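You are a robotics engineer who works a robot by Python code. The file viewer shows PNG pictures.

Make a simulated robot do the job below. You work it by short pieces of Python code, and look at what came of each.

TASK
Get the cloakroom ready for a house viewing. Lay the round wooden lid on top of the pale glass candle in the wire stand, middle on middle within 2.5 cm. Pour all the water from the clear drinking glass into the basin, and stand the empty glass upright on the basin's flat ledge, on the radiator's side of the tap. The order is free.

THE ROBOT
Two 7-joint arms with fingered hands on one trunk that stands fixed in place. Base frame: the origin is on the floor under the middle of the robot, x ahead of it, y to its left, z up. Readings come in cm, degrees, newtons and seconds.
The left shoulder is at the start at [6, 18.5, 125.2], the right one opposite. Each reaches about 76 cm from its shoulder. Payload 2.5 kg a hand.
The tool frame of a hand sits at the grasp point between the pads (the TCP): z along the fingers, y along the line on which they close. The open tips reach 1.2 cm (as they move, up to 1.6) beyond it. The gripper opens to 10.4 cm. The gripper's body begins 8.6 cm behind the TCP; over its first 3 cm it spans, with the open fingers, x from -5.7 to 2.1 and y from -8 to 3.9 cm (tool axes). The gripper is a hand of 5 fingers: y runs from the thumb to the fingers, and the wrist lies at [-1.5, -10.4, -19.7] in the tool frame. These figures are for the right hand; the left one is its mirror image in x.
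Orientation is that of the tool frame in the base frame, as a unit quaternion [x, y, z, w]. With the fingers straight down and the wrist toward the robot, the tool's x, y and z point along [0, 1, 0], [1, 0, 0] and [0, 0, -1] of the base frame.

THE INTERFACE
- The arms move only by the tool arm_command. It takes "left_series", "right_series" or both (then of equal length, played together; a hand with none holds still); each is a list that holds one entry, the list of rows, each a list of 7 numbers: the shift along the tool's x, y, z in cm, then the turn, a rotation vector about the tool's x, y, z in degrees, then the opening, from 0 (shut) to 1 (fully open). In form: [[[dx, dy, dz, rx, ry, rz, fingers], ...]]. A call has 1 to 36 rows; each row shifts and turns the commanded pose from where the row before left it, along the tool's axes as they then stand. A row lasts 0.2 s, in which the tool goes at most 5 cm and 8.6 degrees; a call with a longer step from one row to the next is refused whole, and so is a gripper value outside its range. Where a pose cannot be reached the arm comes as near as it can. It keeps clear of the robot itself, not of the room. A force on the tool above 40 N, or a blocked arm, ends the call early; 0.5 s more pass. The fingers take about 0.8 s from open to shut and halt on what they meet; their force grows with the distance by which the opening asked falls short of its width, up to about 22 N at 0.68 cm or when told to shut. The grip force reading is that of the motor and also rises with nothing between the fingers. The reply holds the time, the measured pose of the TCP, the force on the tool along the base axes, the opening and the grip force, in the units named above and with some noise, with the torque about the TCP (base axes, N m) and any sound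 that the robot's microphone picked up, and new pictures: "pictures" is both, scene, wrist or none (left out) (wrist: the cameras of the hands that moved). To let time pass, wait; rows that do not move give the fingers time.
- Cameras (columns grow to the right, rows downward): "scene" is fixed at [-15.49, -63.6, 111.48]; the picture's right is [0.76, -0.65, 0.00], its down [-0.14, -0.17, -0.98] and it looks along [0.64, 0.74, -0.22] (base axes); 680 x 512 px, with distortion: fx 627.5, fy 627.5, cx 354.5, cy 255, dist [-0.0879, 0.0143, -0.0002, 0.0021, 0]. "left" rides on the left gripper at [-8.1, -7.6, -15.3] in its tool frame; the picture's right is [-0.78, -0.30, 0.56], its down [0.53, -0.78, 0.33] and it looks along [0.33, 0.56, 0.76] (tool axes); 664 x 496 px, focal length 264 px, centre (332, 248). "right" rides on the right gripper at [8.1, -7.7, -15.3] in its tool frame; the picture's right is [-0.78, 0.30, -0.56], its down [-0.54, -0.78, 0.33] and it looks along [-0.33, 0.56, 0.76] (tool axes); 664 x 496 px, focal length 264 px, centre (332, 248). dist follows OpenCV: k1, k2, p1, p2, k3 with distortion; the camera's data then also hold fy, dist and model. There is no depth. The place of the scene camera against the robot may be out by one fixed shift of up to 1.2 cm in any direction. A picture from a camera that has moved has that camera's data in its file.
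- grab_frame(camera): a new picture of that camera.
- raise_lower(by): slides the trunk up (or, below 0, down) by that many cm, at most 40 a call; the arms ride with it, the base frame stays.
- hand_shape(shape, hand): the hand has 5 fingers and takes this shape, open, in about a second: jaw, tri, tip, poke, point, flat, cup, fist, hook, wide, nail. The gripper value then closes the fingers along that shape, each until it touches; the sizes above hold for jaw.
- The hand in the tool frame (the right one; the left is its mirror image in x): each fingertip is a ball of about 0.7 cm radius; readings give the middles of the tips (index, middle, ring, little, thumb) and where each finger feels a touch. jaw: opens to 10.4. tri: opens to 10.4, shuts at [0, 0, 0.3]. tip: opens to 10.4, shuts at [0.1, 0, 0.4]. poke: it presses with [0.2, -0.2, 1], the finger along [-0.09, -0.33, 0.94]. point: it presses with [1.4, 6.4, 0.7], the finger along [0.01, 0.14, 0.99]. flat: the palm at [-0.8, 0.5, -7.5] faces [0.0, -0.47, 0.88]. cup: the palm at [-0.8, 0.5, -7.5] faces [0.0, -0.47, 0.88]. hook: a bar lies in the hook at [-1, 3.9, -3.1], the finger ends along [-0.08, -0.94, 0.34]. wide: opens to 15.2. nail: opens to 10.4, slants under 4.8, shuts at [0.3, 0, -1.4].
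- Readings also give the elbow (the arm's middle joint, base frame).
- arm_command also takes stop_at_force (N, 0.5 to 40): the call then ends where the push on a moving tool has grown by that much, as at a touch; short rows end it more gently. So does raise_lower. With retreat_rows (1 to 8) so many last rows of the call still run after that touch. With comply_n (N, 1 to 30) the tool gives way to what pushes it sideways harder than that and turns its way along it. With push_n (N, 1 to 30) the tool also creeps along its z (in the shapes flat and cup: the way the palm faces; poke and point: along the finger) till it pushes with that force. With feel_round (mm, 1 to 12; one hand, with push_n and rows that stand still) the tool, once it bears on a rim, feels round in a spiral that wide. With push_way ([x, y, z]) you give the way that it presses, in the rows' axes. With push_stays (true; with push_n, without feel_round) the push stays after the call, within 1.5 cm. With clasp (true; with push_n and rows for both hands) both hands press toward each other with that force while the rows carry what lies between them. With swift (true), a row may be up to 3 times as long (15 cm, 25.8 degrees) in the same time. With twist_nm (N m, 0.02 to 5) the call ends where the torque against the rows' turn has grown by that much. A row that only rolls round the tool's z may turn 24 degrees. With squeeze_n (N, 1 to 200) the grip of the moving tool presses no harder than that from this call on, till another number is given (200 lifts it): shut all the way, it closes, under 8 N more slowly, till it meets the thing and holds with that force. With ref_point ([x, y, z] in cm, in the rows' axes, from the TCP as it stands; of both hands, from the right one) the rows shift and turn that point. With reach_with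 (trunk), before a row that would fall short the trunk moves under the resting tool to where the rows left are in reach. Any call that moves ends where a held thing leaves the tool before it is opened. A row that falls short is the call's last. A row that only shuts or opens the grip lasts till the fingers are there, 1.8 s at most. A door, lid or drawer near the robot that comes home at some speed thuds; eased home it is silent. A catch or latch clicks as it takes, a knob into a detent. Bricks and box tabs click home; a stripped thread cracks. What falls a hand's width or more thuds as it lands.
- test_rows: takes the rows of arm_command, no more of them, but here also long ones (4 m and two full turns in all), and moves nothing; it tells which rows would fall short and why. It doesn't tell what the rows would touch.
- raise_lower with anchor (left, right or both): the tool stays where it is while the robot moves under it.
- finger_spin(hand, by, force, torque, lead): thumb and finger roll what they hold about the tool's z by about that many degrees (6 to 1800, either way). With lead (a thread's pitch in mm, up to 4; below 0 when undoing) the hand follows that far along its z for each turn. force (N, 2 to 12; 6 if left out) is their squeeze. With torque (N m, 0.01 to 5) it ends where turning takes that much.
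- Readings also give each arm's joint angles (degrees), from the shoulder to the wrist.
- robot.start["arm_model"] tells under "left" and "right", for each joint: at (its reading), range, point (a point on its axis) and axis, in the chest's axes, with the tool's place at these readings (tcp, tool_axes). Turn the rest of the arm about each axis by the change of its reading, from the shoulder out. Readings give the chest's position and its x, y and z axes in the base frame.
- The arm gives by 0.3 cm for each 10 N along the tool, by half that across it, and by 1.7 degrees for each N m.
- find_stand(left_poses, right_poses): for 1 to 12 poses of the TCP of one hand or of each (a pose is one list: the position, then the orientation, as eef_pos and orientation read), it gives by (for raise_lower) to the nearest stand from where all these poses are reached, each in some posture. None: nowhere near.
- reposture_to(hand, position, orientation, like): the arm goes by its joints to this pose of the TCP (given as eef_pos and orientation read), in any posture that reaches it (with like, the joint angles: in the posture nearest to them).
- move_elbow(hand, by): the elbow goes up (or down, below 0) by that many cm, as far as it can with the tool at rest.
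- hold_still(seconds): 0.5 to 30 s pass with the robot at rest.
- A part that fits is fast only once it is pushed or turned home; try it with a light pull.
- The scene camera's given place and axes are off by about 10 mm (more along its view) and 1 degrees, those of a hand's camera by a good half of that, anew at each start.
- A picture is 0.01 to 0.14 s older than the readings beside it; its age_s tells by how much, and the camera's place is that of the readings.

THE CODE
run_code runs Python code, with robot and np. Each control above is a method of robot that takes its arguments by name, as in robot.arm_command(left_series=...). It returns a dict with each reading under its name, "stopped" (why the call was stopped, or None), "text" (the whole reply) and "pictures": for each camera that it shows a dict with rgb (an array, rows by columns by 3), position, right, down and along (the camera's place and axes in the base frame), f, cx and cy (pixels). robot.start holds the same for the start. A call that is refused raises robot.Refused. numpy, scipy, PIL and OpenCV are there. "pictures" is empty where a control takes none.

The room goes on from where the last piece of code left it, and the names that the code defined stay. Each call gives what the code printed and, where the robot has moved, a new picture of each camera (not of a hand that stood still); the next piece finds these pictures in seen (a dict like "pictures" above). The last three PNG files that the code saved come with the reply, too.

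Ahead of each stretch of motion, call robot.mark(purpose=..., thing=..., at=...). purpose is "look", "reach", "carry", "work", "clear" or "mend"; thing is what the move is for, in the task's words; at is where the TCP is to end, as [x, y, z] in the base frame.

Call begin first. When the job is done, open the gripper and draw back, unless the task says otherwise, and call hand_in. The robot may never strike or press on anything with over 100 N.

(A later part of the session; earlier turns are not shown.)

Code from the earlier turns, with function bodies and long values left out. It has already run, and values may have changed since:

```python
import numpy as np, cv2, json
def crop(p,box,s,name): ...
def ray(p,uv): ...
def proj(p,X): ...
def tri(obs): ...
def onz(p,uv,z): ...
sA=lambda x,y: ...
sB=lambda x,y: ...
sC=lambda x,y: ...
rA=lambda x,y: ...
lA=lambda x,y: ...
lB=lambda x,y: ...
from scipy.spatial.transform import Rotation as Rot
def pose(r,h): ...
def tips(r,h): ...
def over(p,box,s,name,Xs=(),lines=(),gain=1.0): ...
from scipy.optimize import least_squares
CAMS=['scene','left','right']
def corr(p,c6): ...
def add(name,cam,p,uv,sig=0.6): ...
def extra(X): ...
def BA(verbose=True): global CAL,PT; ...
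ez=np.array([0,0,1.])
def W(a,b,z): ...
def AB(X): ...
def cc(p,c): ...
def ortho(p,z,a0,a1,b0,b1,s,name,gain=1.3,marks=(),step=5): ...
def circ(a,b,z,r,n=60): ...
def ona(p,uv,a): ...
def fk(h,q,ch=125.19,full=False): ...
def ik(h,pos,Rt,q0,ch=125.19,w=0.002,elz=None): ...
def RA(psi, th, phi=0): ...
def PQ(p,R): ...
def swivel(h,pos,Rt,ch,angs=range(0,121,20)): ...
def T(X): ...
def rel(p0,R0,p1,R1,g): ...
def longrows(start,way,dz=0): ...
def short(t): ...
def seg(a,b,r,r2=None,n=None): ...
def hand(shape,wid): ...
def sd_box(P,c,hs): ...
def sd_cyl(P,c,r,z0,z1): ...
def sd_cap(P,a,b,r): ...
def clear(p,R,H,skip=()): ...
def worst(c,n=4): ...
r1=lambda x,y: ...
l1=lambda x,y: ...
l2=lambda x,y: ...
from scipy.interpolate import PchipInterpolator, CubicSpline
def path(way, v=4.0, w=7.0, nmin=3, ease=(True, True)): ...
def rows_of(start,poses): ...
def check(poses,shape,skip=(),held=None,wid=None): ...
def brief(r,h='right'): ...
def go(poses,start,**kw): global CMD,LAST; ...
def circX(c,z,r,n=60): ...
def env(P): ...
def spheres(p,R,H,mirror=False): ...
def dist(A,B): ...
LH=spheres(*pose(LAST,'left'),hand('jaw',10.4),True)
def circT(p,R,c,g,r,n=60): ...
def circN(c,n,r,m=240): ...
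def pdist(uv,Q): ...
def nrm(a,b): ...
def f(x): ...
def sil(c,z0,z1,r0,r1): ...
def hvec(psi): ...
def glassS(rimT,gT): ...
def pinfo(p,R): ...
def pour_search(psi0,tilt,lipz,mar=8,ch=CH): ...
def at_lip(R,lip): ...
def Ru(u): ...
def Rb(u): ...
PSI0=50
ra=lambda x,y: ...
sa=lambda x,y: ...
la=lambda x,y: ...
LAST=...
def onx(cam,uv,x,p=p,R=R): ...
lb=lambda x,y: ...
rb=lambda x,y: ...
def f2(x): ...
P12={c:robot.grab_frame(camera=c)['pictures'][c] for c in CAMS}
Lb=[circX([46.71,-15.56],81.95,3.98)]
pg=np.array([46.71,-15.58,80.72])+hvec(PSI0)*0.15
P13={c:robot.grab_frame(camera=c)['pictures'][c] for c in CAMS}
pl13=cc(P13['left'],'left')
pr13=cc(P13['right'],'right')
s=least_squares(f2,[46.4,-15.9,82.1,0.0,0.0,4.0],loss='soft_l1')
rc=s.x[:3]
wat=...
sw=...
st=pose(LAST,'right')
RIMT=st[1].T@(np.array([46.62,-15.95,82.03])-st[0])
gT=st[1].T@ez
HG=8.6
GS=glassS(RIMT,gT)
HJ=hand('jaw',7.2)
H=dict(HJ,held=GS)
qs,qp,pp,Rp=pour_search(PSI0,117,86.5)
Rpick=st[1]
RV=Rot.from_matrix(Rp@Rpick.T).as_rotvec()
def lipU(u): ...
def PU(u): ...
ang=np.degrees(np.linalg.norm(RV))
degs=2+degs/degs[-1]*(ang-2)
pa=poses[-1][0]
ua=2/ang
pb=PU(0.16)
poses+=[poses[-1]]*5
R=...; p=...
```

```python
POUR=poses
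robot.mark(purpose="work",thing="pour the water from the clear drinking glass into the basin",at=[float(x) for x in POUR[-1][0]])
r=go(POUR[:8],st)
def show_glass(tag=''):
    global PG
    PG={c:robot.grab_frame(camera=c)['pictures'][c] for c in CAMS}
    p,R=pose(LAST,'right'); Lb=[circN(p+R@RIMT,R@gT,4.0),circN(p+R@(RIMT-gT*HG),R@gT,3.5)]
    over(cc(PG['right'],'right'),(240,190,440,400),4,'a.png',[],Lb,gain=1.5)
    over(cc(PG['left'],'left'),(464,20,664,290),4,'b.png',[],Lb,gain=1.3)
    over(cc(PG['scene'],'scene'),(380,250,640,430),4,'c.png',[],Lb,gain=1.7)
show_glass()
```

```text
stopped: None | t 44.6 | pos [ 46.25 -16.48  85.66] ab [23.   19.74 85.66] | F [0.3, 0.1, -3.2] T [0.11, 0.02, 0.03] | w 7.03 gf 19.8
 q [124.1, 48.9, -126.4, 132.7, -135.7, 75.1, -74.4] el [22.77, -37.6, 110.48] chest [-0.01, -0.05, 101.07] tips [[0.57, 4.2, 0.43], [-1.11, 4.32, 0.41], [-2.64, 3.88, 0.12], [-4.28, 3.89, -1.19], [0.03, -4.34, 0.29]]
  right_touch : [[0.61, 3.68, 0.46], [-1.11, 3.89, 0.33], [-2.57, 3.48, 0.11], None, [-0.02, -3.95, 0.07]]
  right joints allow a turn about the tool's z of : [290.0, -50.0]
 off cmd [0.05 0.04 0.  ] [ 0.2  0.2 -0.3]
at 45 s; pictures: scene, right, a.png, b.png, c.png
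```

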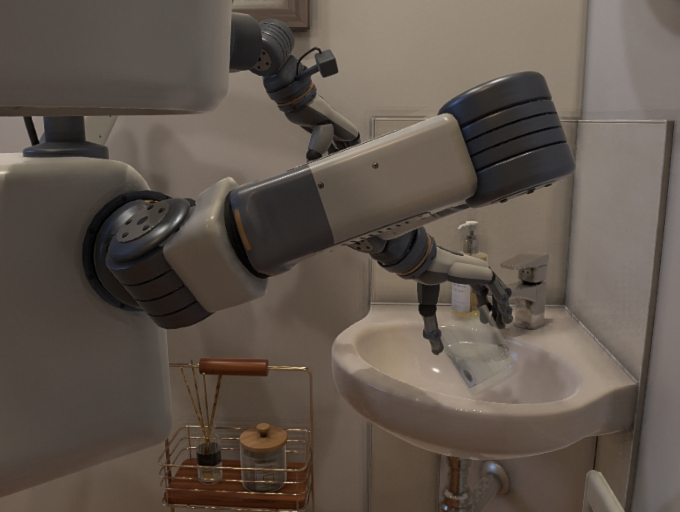

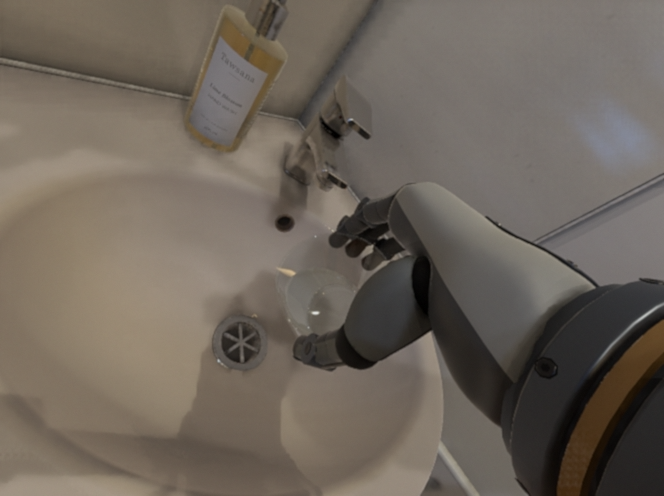

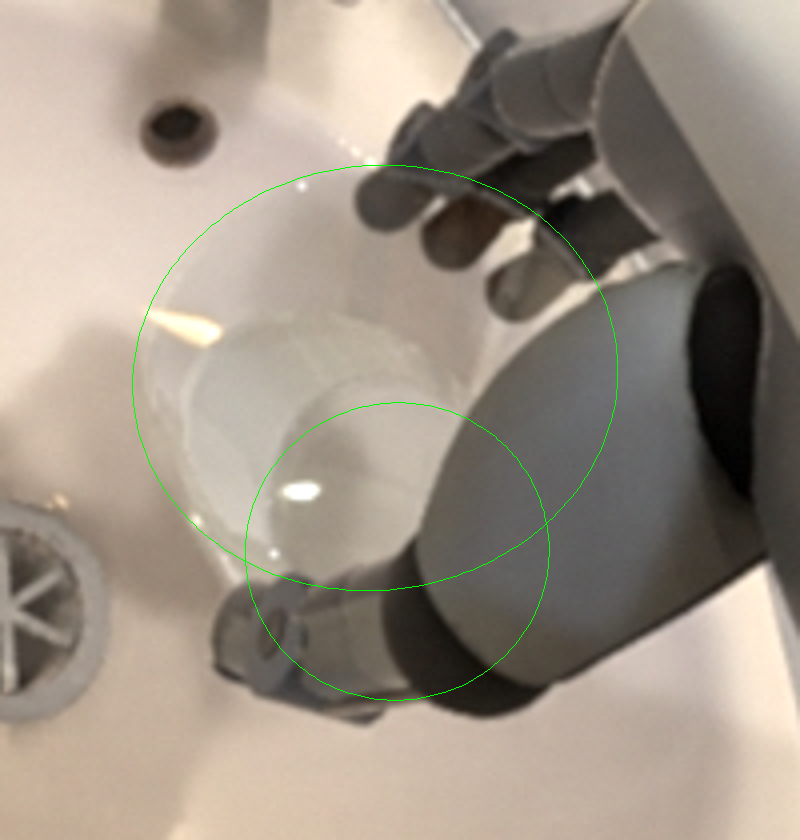

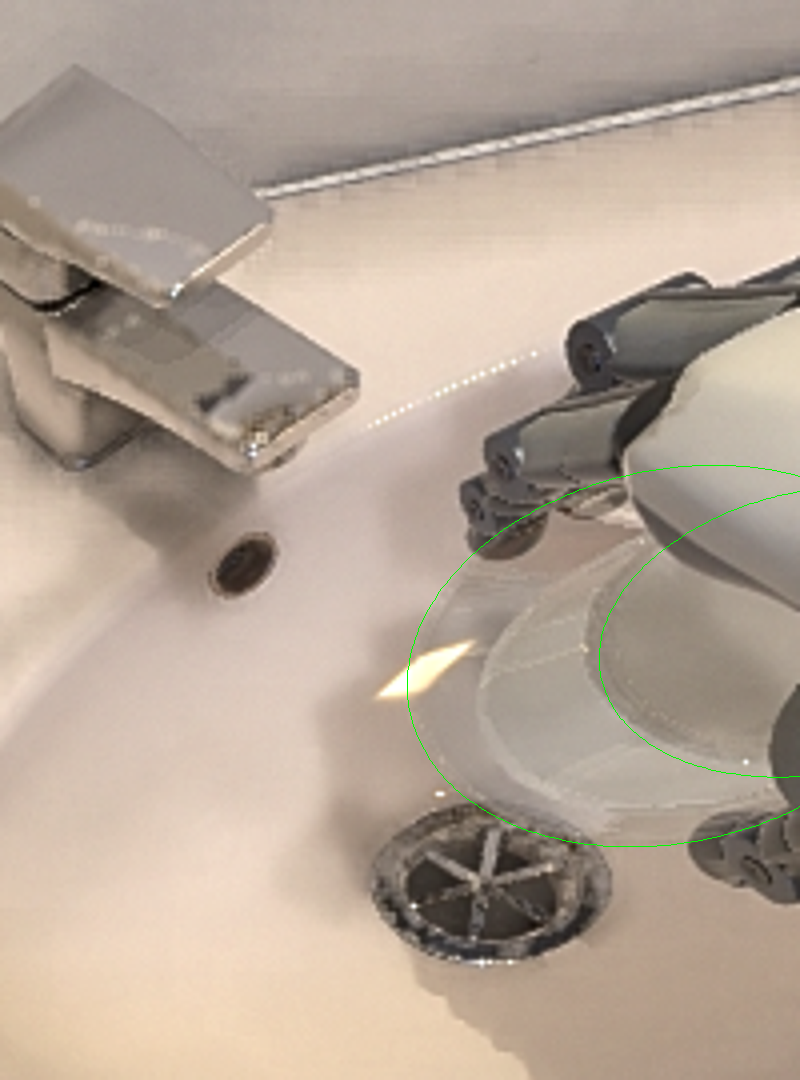

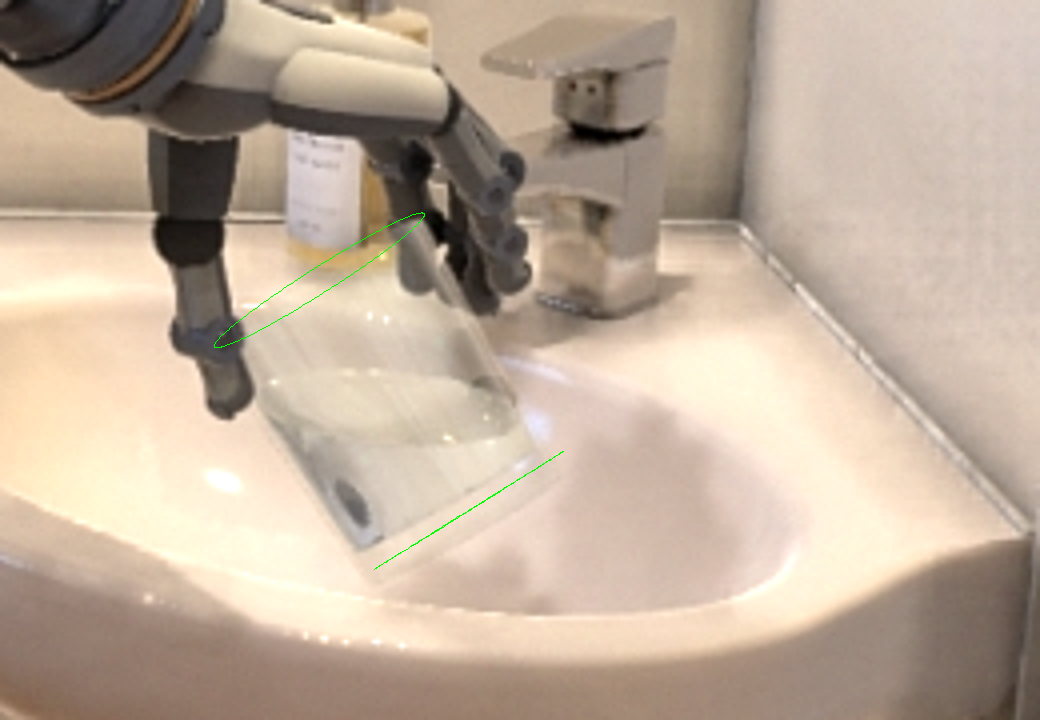

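```python
robot.mark(purpose="work",thing="pour the water from the clear drinking glass into the basin",at=[float(x) for x in POUR[-1][0]])
r=go(POUR[8:],POUR[7][:2])
show_glass()
```

```text
stopped: None | t 49.5 | pos [ 45.01 -14.93  90.23] ab [22.78 21.71 90.23] | F [-0.2, -0.2, -2.9] T [0.04, 0.1, 0.02] | w 6.82 gf 19.9
 q [133.4, 12.4, -136.9, 135.8, -136.6, 88.8, -130.8] el [26.18, -23.04, 118.31] chest [-0.0, -0.05, 101.07] tips [[0.57, 4.2, 0.43], [-0.99, 4.36, 0.4], [-2.64, 3.88, 0.12], [-4.28, 3.89, -1.19], [0.0, -4.3, 0.34]]
  left_mean force : [0.18, -0.01, 0.01]
  right_mean force : [-0.31, -0.14, -2.61]
  right_touch : [[0.51, 3.62, 0.26], [-1.14, 3.88, 0.26], [-2.59, 3.38, 0.03], None, [-0.05, -3.94, 0.17]]
  right joints allow a turn about the tool's z of : [40.0, -30.0]
 off cmd [-0.    0.02 -0.05] [ 0.1  0.  -0.4]
at 50 s; pictures: scene, right, a.png, b.png, c.png
```

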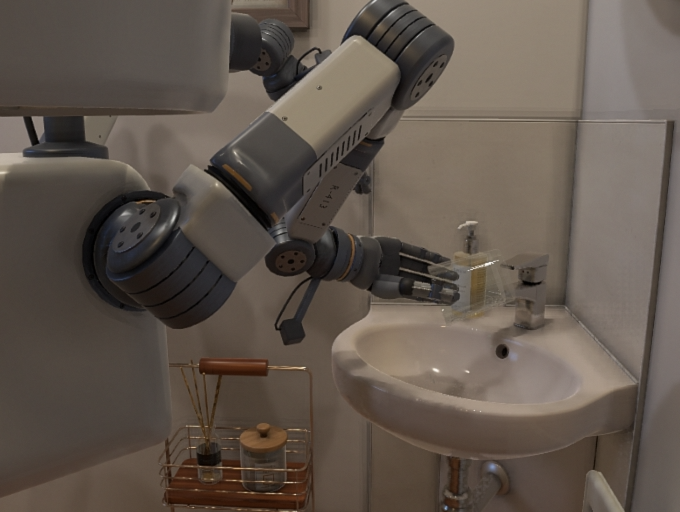

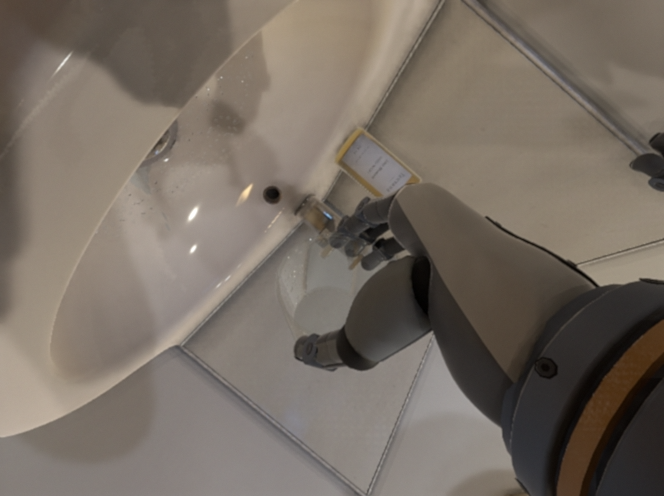

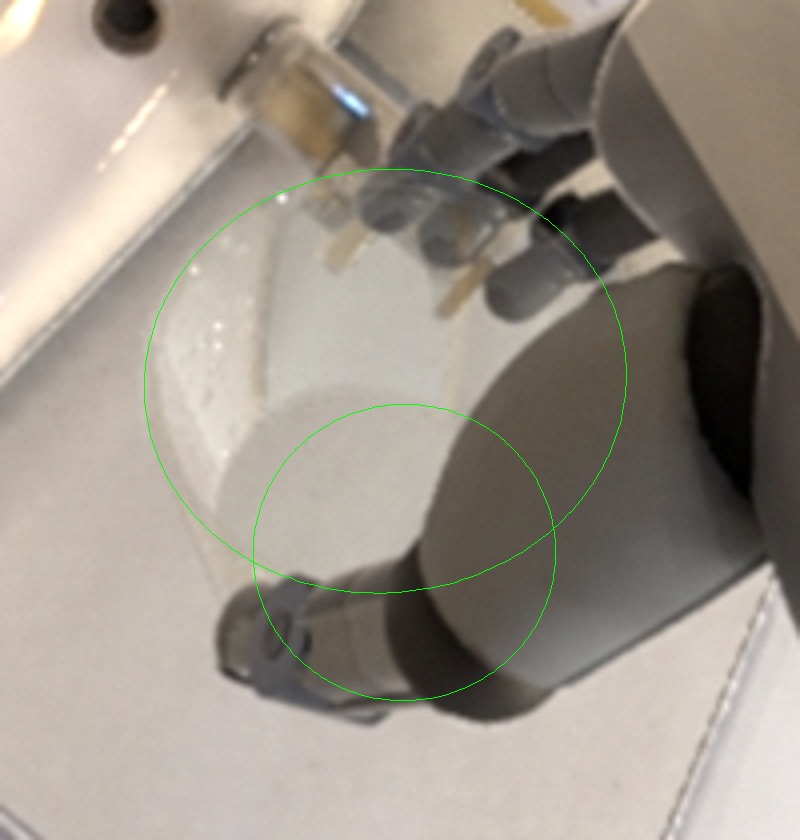

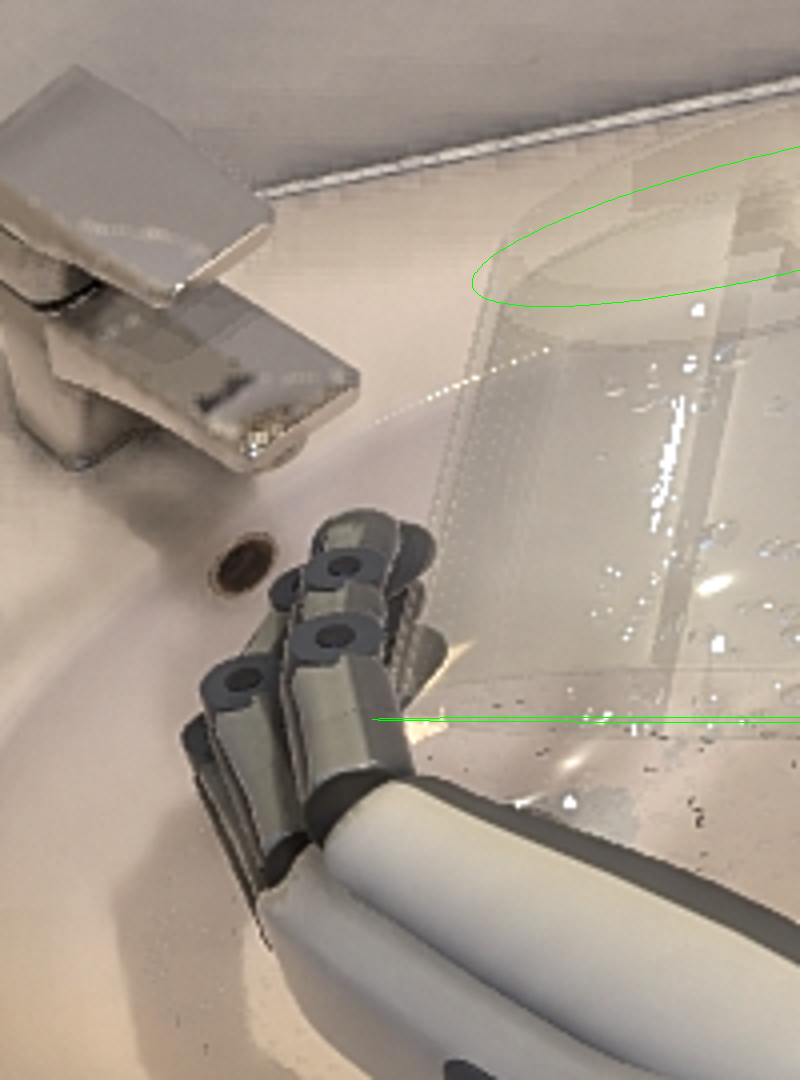

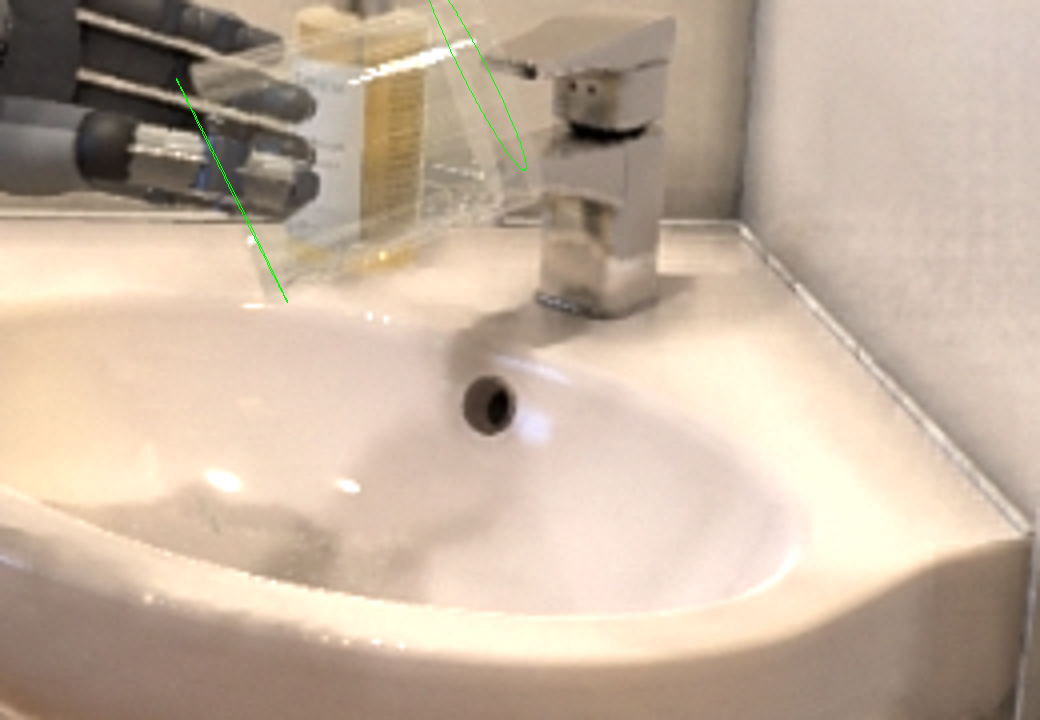

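```python
p13,R13=np.array([46.8,-15.5,80.68]),Rpick
print([onx(pl13,lb(*uv),0,p13,R13)[1:].tolist() for uv in [(340,810),(400,835),(480,840),(600,840),(700,780),(790,797),(838,790)]])
print([onx(pr13,rb(*uv),0,p13,R13)[1:].tolist() for uv in [(270,830),(320,870),(400,895),(600,897),(690,860),(800,800),(950,705)]])
print('idx',[onx(pl13,lb(*uv),x,p13,R13)[1:].tolist() for uv,x in [((430,280),1.3),((583,195),1.4),((375,355),.57)]])
p,R=pose(LAST,'right')
over(cc(PG['scene'],'scene'),(415,235,535,335),9,'a.png',[],[],gain=1.7)
over(cc(PG['left'],'left'),(544,20,664,230),5,'b.png',[],[],gain=1.3)
ortho(cc(P12['right'],'right'),82.0,8,34,-3,15,40,'c.png',gain=1.6,marks=[(19.3,4.5,3.5),(19.3,4.5,4.0)],step=2)
```

```text
[[-4.39, 1.16], [-5.04, 0.08], [-5.34, -1.2], [-5.62, -2.91], [-4.89, -4.15], [-5.35, -5.19], [-5.35, -5.7]]
[[-4.88, 1.3], [-5.37, -0.44], [-5.62, -2.39], [-5.56, -5.66], [-5.25, -6.69], [-4.79, -7.78], [-4.15, -9.08]]
idx [[4.82, -1.08], [4.99, -3.53], [4.36, 0.52]]
at 50 s; pictures: a.png, b.png, c.png
```

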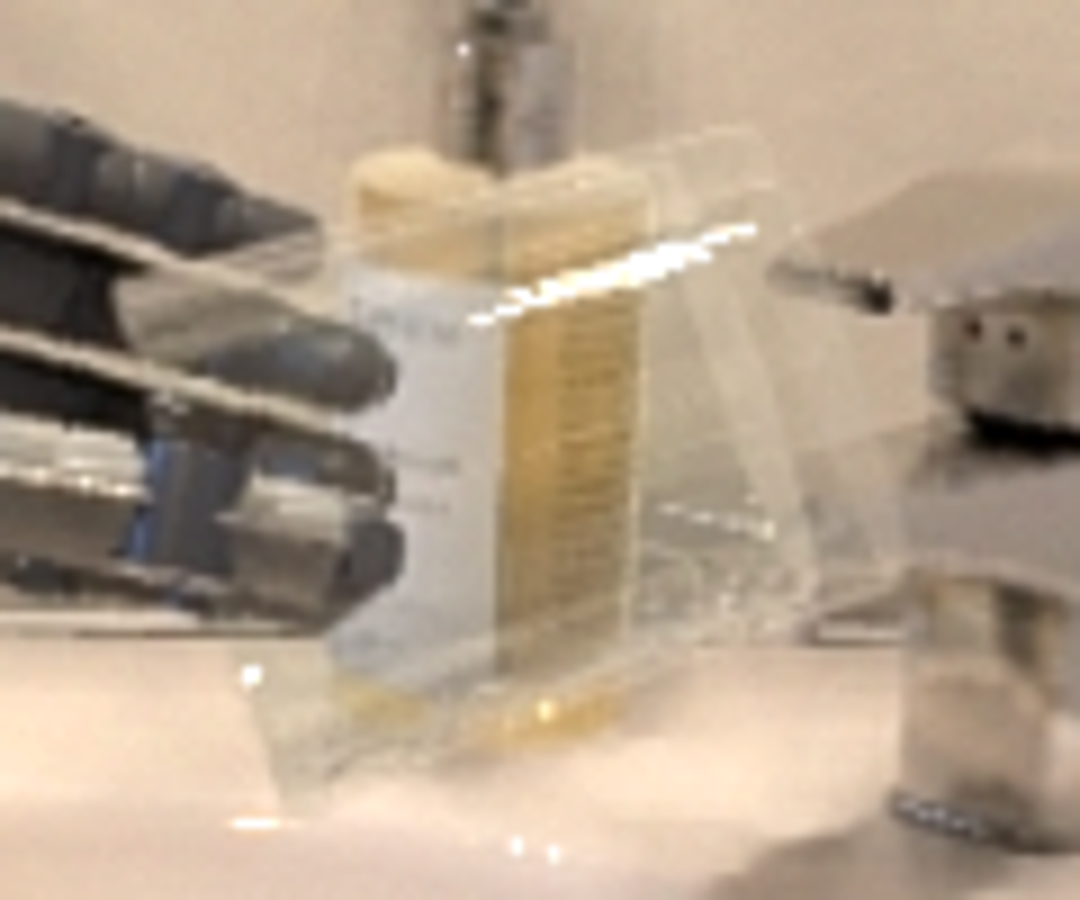

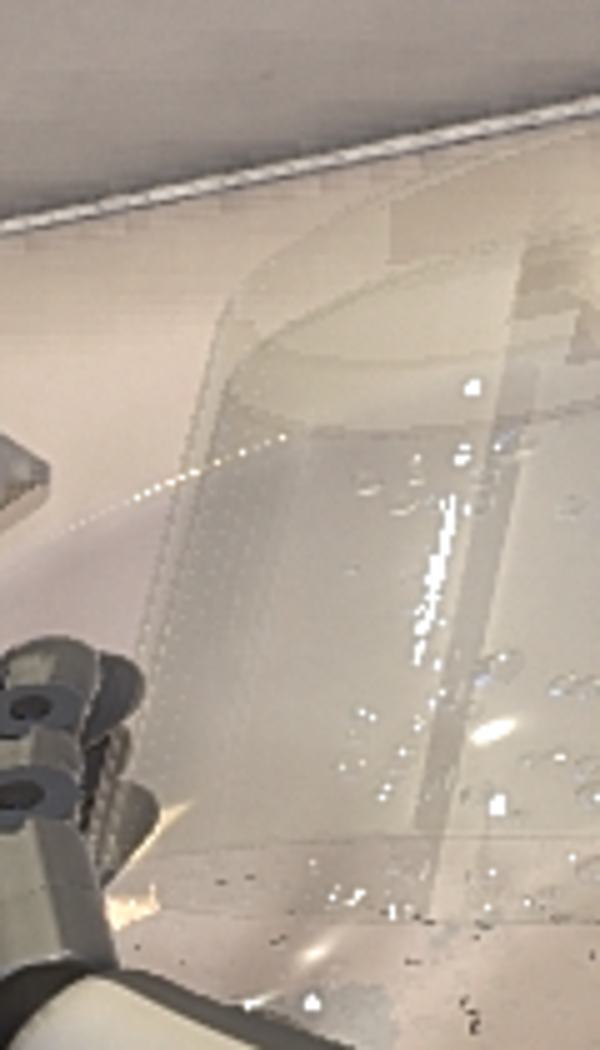

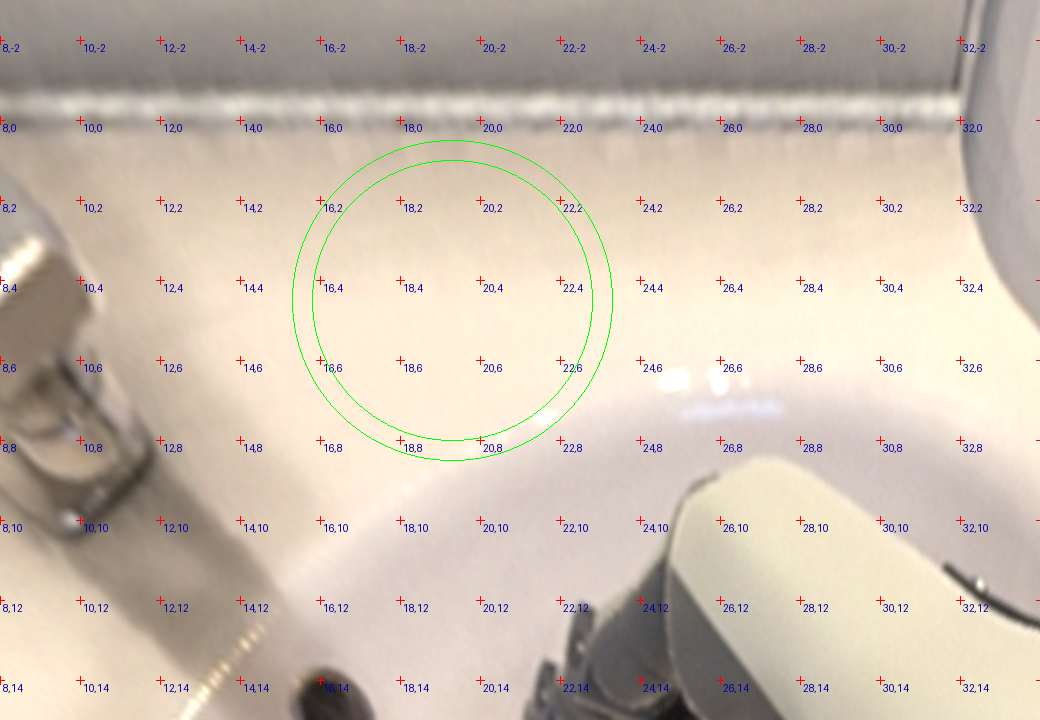

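```python
def fit_glass(p,R,rimobs,baseobs,sideobs,x0=None,fixH=None):
    def geo(x):
        th,ph=np.radians(x[3:5]); g=np.array([np.sin(th)*np.cos(ph),np.sin(ph),-np.cos(th)*np.cos(ph)]); return x[:3],g,x[5],x[6]
    def f(x):
        c,g,Hh,rb_=geo(x); cw=p+R@c; gw=R@g; r=[]
        for cam,uv in rimobs: r.append(pdist(np.array(uv),proj(cam,circN(cw,gw,4.0))))
        for cam,uv in baseobs: r.append(pdist(np.array(uv),proj(cam,circN(cw-gw*Hh,gw,rb_))))
        for cam,uv in sideobs:
            o,d=ray(cam,uv); n=np.cross(d,gw); n/=np.linalg.norm(n); dd=abs((o-cw)@n)
            A=np.stack([d,-gw],1); t=np.linalg.lstsq(A,cw-o,rcond=None)[0]
            r.append((dd-(4.0+(4.0-rb_)*t[1]/Hh))/t[0]*cam['f'])
        r+=[(c[1]-0.05)/0.15,x[4]/1.5,(rb_-3.5)/0.15,(Hh-(fixH or 8.9))/(0.05 if fixH else 0.4),(c[0]-0.55)/0.5,(c[2]+1.3)/0.5]
        return r
    s=least_squares(f,x0 if x0 is not None else [0.55,0.1,-1.3,36,0,8.9,3.5],loss='soft_l1'); print(s.x.round(2),np.round(s.fun,1)); return geo(s.x)
psG,plG=cc(PG['scene'],'scene'),cc(PG['left'],'left')
sg=lambda x,y:(415+x/9,235+y/9); lg=lambda x,y:(544+x/5,20+y/5)
rimobs=[(psG,sg(*x)) for x in[(285,810),(112,275),(235,660)]]+[(plG,lg(*x)) for x in[(400,836),(595,832),(400,922),(595,925)]]
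baseobs=[(psG,sg(*x)) for x in[(745,124),(900,560)]]+[(plG,lg(*x)) for x in[(228,300),(290,243),(390,195),(500,155),(595,125)]]
sideobs=[(plG,lg(*x)) for x in[(213,340),(180,470),(148,600)]]+[(psG,sg(*x)) for x in[(330,228),(650,148),(480,735),(700,648)]]
RIMT,gT,HG,RB=fit_glass(p,R,rimobs,baseobs,sideobs)
print('tilt now',np.degrees(np.arccos((R@gT)[2])))
Lb=[circN(p+R@RIMT,R@gT,4.0),circN(p+R@(RIMT-gT*HG),R@gT,RB)]
over(psG,(415,235,535,335),9,'a.png',[],Lb,gain=1.7)
over(cc(PG['right'],'right'),(240,190,440,400),4,'b.png',[],Lb,gain=1.5)
```

```text
[ 0.15  0.05 -1.39 30.92 -1.3   9.12  3.37] [ 1.1  1.2  0.3  0.1  0.5  1.2  0.2  0.   0.7  0.1  0.7  0.1  0.3  0.4
 -0.  -0.1 -0.4 -0.8 -0.5 -0.1 -0.2 -0.  -0.9 -0.8  0.6 -0.8 -0.2]
tilt now 108.08781809968308
at 50 s; pictures: a.png, b.png
```

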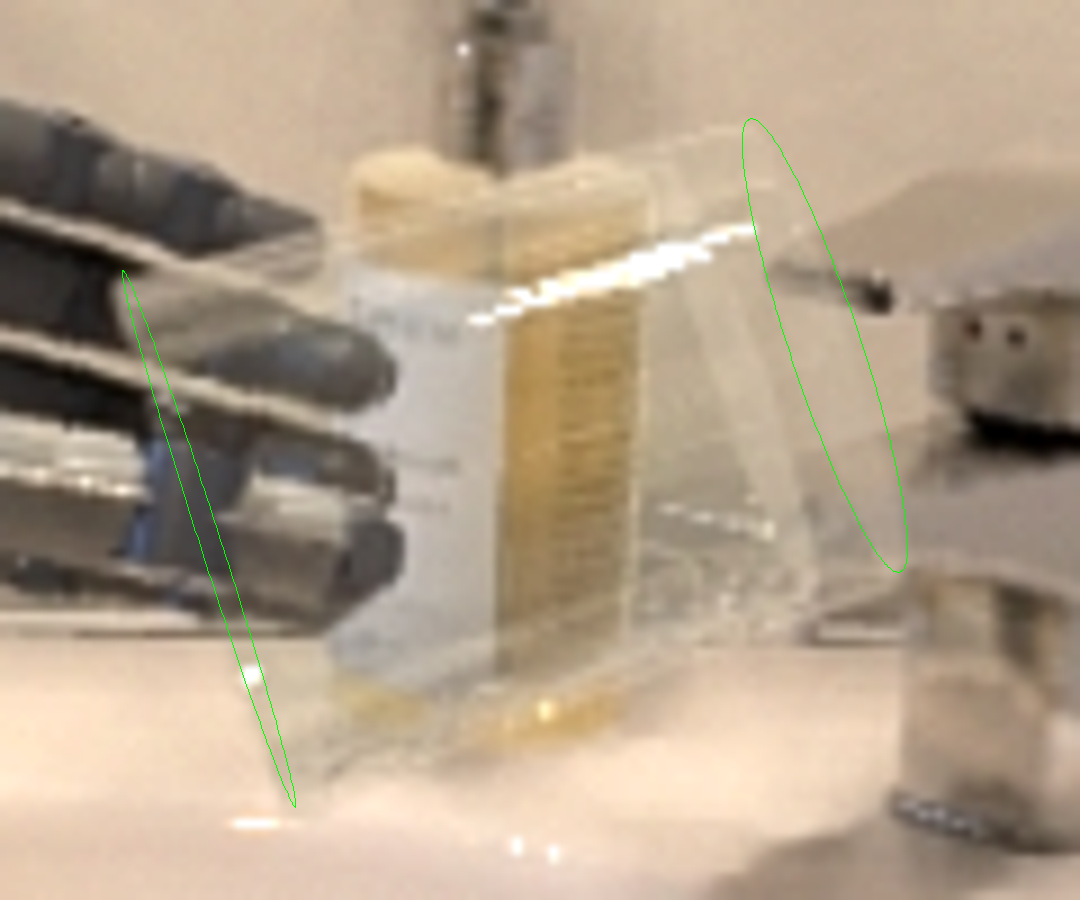

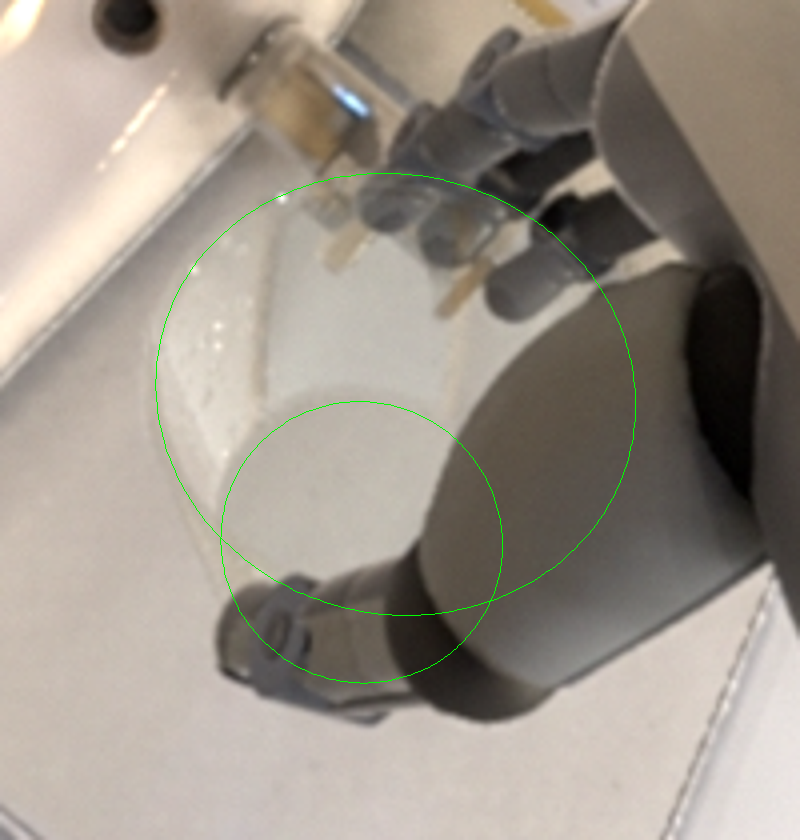

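```python
_hand=hand
def hand2(wid):
    H=_hand('jaw',wid); y=wid/2+0.7
    ip=min(4.95,y+0.45); 
    H['thumb']=np.vstack([seg([0,-y,0.25],[0,-ip,-1.85],0.8,0.92),seg([0,-ip,-1.85],[0,-4.4,-4.7],0.9,0.95),seg([0,-4.45,-4.9],[0,-4.0,-6.2],1.2,1.5),seg([0,-4.0,-6.2],[0,-2.6,-8.5],1.5,1.95)])
    dip=min(5.3,y+0.55)
    for nm,x in(('index',0.6),('mid',-1.1)):
        H[nm]=np.vstack([seg([x,y,0.38],[x,dip,-1.15],0.7,0.8),seg([x,dip,-1.15],[x,5.0,-3.5],0.8,0.92),seg([x,5.0,-3.5],[x,2.8,-8.3],0.9)])
    return H
def hand(shape,wid): return hand2(wid) if shape=='jaw' else _hand(shape,wid)
HG=9.0; GS=glassS(RIMT,gT)
def place_pose(a,b,psi,dz=0):
    thg=np.degrees(np.arctan2(gT[0],-gT[2])); R_=RA(psi,thg)
    v=np.cross(R_@gT,ez); R_=Rot.from_rotvec(v).as_matrix()@R_
    return W(a,b,82.0+HG+dz)-R_@RIMT,R_
for (ag,bg) in((18.6,4.4),(19.2,4.4),(19.8,4.4)):
    for psi in (-30,-22,-14):
        p_,R_=place_pose(ag,bg,psi)
        print(ag,bg,psi,'shut',worst(clear(p_,R_,hand('jaw',7.2)),2),'open',worst(clear(p_,R_,hand('jaw',8.8)),2),[q[3:].tolist() for a,q,el in swivel('right',p_,R_,101.1,(100,))])
```

```text
18.6 4.4 -30 shut [('wallR', (1.5, 'index')), ('lever', (1.6, 'thumb'))] open [('wallR', (1.3, 'index')), ('lever', (1.6, 'thumb'))] [[42.0, -122.0, 109.0, -27.0]]
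18.6 4.4 -22 shut [('wallR', (1.0, 'index')), ('lever', (1.5, 'thumb'))] open [('wallR', (0.6, 'index')), ('lever', (1.5, 'thumb'))] [[55.0, -122.0, 107.0, -28.0]]
18.6 4.4 -14 shut [('wallR', (0.5, 'index')), ('lever', (1.6, 'thumb'))] open [('wallR', (0.1, 'index')), ('tap', (1.5, 'thumb'))] [[64.0, -122.0, 104.0, -30.0]]
19.2 4.4 -30 shut [('wallR', (1.5, 'index')), ('lever', (2.0, 'thumb'))] open [('wallR', (1.3, 'index')), ('lever', (2.0, 'thumb'))] [[45.0, -121.0, 110.0, -26.0]]
19.2 4.4 -22 shut [('wallR', (1.0, 'index')), ('lever', (2.0, 'thumb'))] open [('wallR', (0.6, 'index')), ('lever', (2.0, 'thumb'))] [[57.0, -122.0, 107.0, -27.0]]
19.2 4.4 -14 shut [('wallR', (0.5, 'index')), ('lever', (2.0, 'thumb'))] open [('wallR', (0.1, 'index')), ('lever', (2.0, 'thumb'))] [[66.0, -122.0, 104.0, -29.0]]
19.8 4.4 -30 shut [('wallR', (1.5, 'index')), ('lever', (2.4, 'thumb'))] open [('wallR', (1.3, 'index')), ('lever', (2.4, 'thumb'))] [[48.0, -121.0, 111.0, -24.0]]
19.8 4.4 -22 shut [('wallR', (1.0, 'index')), ('lever', (2.4, 'thumb'))] open [('wallR', (0.6, 'index')), ('lever', (2.4, 'thumb'))] [[60.0, -121.0, 108.0, -26.0]]
19.8 4.4 -14 shut [('wallR', (0.5, 'index')), ('lever', (2.5, 'thumb'))] open [('wallR', (0.1, 'index')), ('lever', (2.5, 'thumb'))] [[69.0, -122.0, 104.0, -29.0]]
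at 50 s; pictures: none, as the robot has not moved
```

```python
st=pose(LAST,'right')
ppl,Rpl=place_pose(18.9,4.45,-22)
Rz=lambda d:Rot.from_rotvec([0,0,np.radians(d)]).as_matrix()
ppp=ppl+np.array([-4.2,1.0,2.0])
way=[(st[0],st[1],0),(np.array([45.5,-17.5,91]),Ru(0.7),0),(np.array([47,-20.8,91.8]),Rz(-14)@Ru(0.33),0),(np.array([51,-23,92.2]),RA(8,27),0),(ppp,Rz(4)@Rpl,0)]
poses=[(p,R,0) for p,R,g in path(way,v=3,w=7.6)]
H=dict(hand('jaw',7.2),held=GS)
print(len(poses),ppl,ppp,check(poses,'jaw',skip=('glass',),held=GS,wid=7.2),min(dist(spheres(p,R,H),LH) for p,R,g in poses))
print([round(pinfo(p,R)[0]) for p,R,g in poses])
print(short(robot.test_rows(right_series=[rows_of(st,poses+[(ppl+ez*0.8,Rpl,0),(ppl-ez*0.4,Rpl,0)])])))
q=np.array(LAST['right_joint angles'])
for p,R,g in poses[::3]:
    q,e=ik('right',p,R,q,101.1); print(q.round(0),round(e,2))
```

```text
28 [ 60.52911404 -24.53596035  89.72853373] [ 56.32911404 -23.53596035  91.72853373] [('lever', (1.3, 'thumb', 27)), ('basin', (2.0, 'held', 26)), ('tap', (2.6, 'thumb', 24)), ('wallR', (4.2, 'held', 27)), ('soap', (8.4, 'wrist', 27))] 7.624544022004841
[107, 103, 98, 93, 88, 82, 77, 71, 65, 60, 54, 49, 44, 39, 33, 28, 24, 19, 15, 11, 8, 6, 4, 2, 1, 1, 0, 0]
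ok
[ 133.   14. -137.  135. -136.   89. -130.] 0.0
[ 134.   24. -133.  135. -134.   86. -121.] 0.0
[ 135.   35. -130.  134. -131.   83. -112.] 0.0
[ 134.   43. -127.  131. -127.   82. -100.] 0.0
[ 133.   48. -124.  128. -124.   83.  -86.] 0.0
[ 132.   51. -121.  125. -119.   85.  -70.] 0.0
[ 130.   50. -119.  121. -114.   89.  -53.] 0.0
[ 126.   44. -117.  111. -110.   95.  -34.] 0.0
[ 119.   31. -116.   90. -105.  101.  -20.] 0.0
[ 115.   24. -116.   77. -104.  104.  -17.] 0.0
at 50 s; pictures: scene
```

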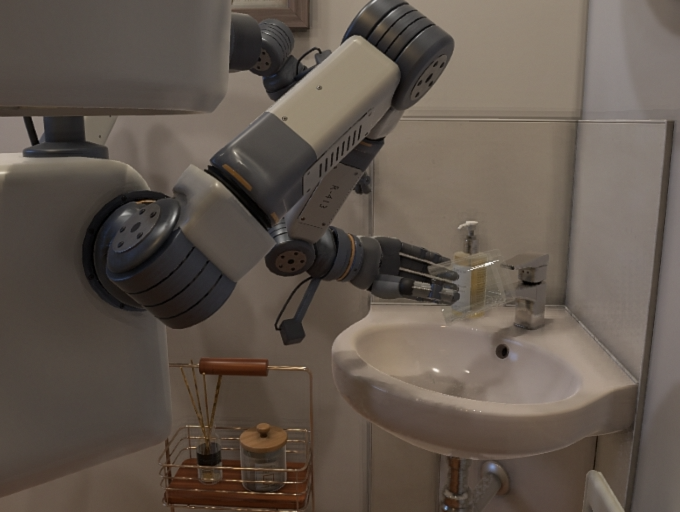

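```python
ppp=ppl+np.array([-3.8,-0.2,1.8])
way=[(st[0],st[1],0),(np.array([45.5,-17.5,91]),Ru(0.7),0),(np.array([47,-21,91.8]),Rz(-14)@Ru(0.33),0),(np.array([51,-23.8,92.2]),RA(8,27),0),(ppp,Rz(2)@Rpl,0)]
poses=[(p,R,0) for p,R,g in path(way,v=3,w=8.0)]
cl=check(poses,'jaw',skip=('glass',),held=GS,wid=7.2); print(len(poses),cl)
tt=short(robot.test_rows(right_series=[rows_of(st,poses+[(ppl+ez*0.8,Rpl,0),(ppl-ez*0.4,Rpl,0)])])); print(tt)
if tt=='ok' and cl[0][1][0]>1.5:
    robot.mark(purpose="carry",thing="empty glass",at=[float(x) for x in ppl])
    r=go(poses,st)
    PG={c:robot.grab_frame(camera=c)['pictures'][c] for c in CAMS}
    p,R=pose(LAST,'right'); Lb=[circN(p+R@RIMT,R@gT,4.0),circN(p+R@(RIMT-gT*HG),R@gT,3.4)]
    over(cc(PG['right'],'right'),(240,190,440,400),5,'a.png',[],Lb,gain=1.6)
    over(cc(PG['scene'],'scene'),(500,240,640,380),7,'c.png',[],Lb,gain=1.7)
    over(cc(PG['left'],'left'),(484,0,664,150),5,'b.png',[],Lb,gain=1.4)
```

```text
27 [('basin', (1.8, 'held', 25)), ('lever', (2.4, 'thumb', 25)), ('tap', (2.9, 'held', 0)), ('wallR', (3.1, 'held', 26)), ('soap', (8.4, 'wrist', 26))]
ok
stopped: None | t 55.3 | pos [ 56.81 -24.61  91.62] ab [21.28  6.52 91.62] | F [-0.2, 0.6, -3.0] T [-0.01, -0.02, 0.03] | w 6.96 gf 20.2
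 q [113.8, 24.1, -115.1, 74.4, -105.5, 104.4, -18.1] el [29.69, -27.61, 110.73] chest [-0.0, 0.08, 101.14] tips [[0.65, 4.08, 0.39], [-1.05, 4.35, 0.38], [-2.64, 3.88, 0.12], [-4.28, 3.89, -1.19], [-0.08, -4.25, 0.29]]
  right_touch : [[0.59, 3.71, 0.41], [-1.07, 3.87, 0.35], [-2.6, 3.43, 0.08], None, [-0.13, -3.85, 0.08]]
  right joints allow a turn about the tool's z of : [210.0, -130.0]
 off cmd [0.08 0.13 0.09] [0.  0.1 0.2]
at 55 s; pictures: scene, right, a.png, c.png, b.png
```

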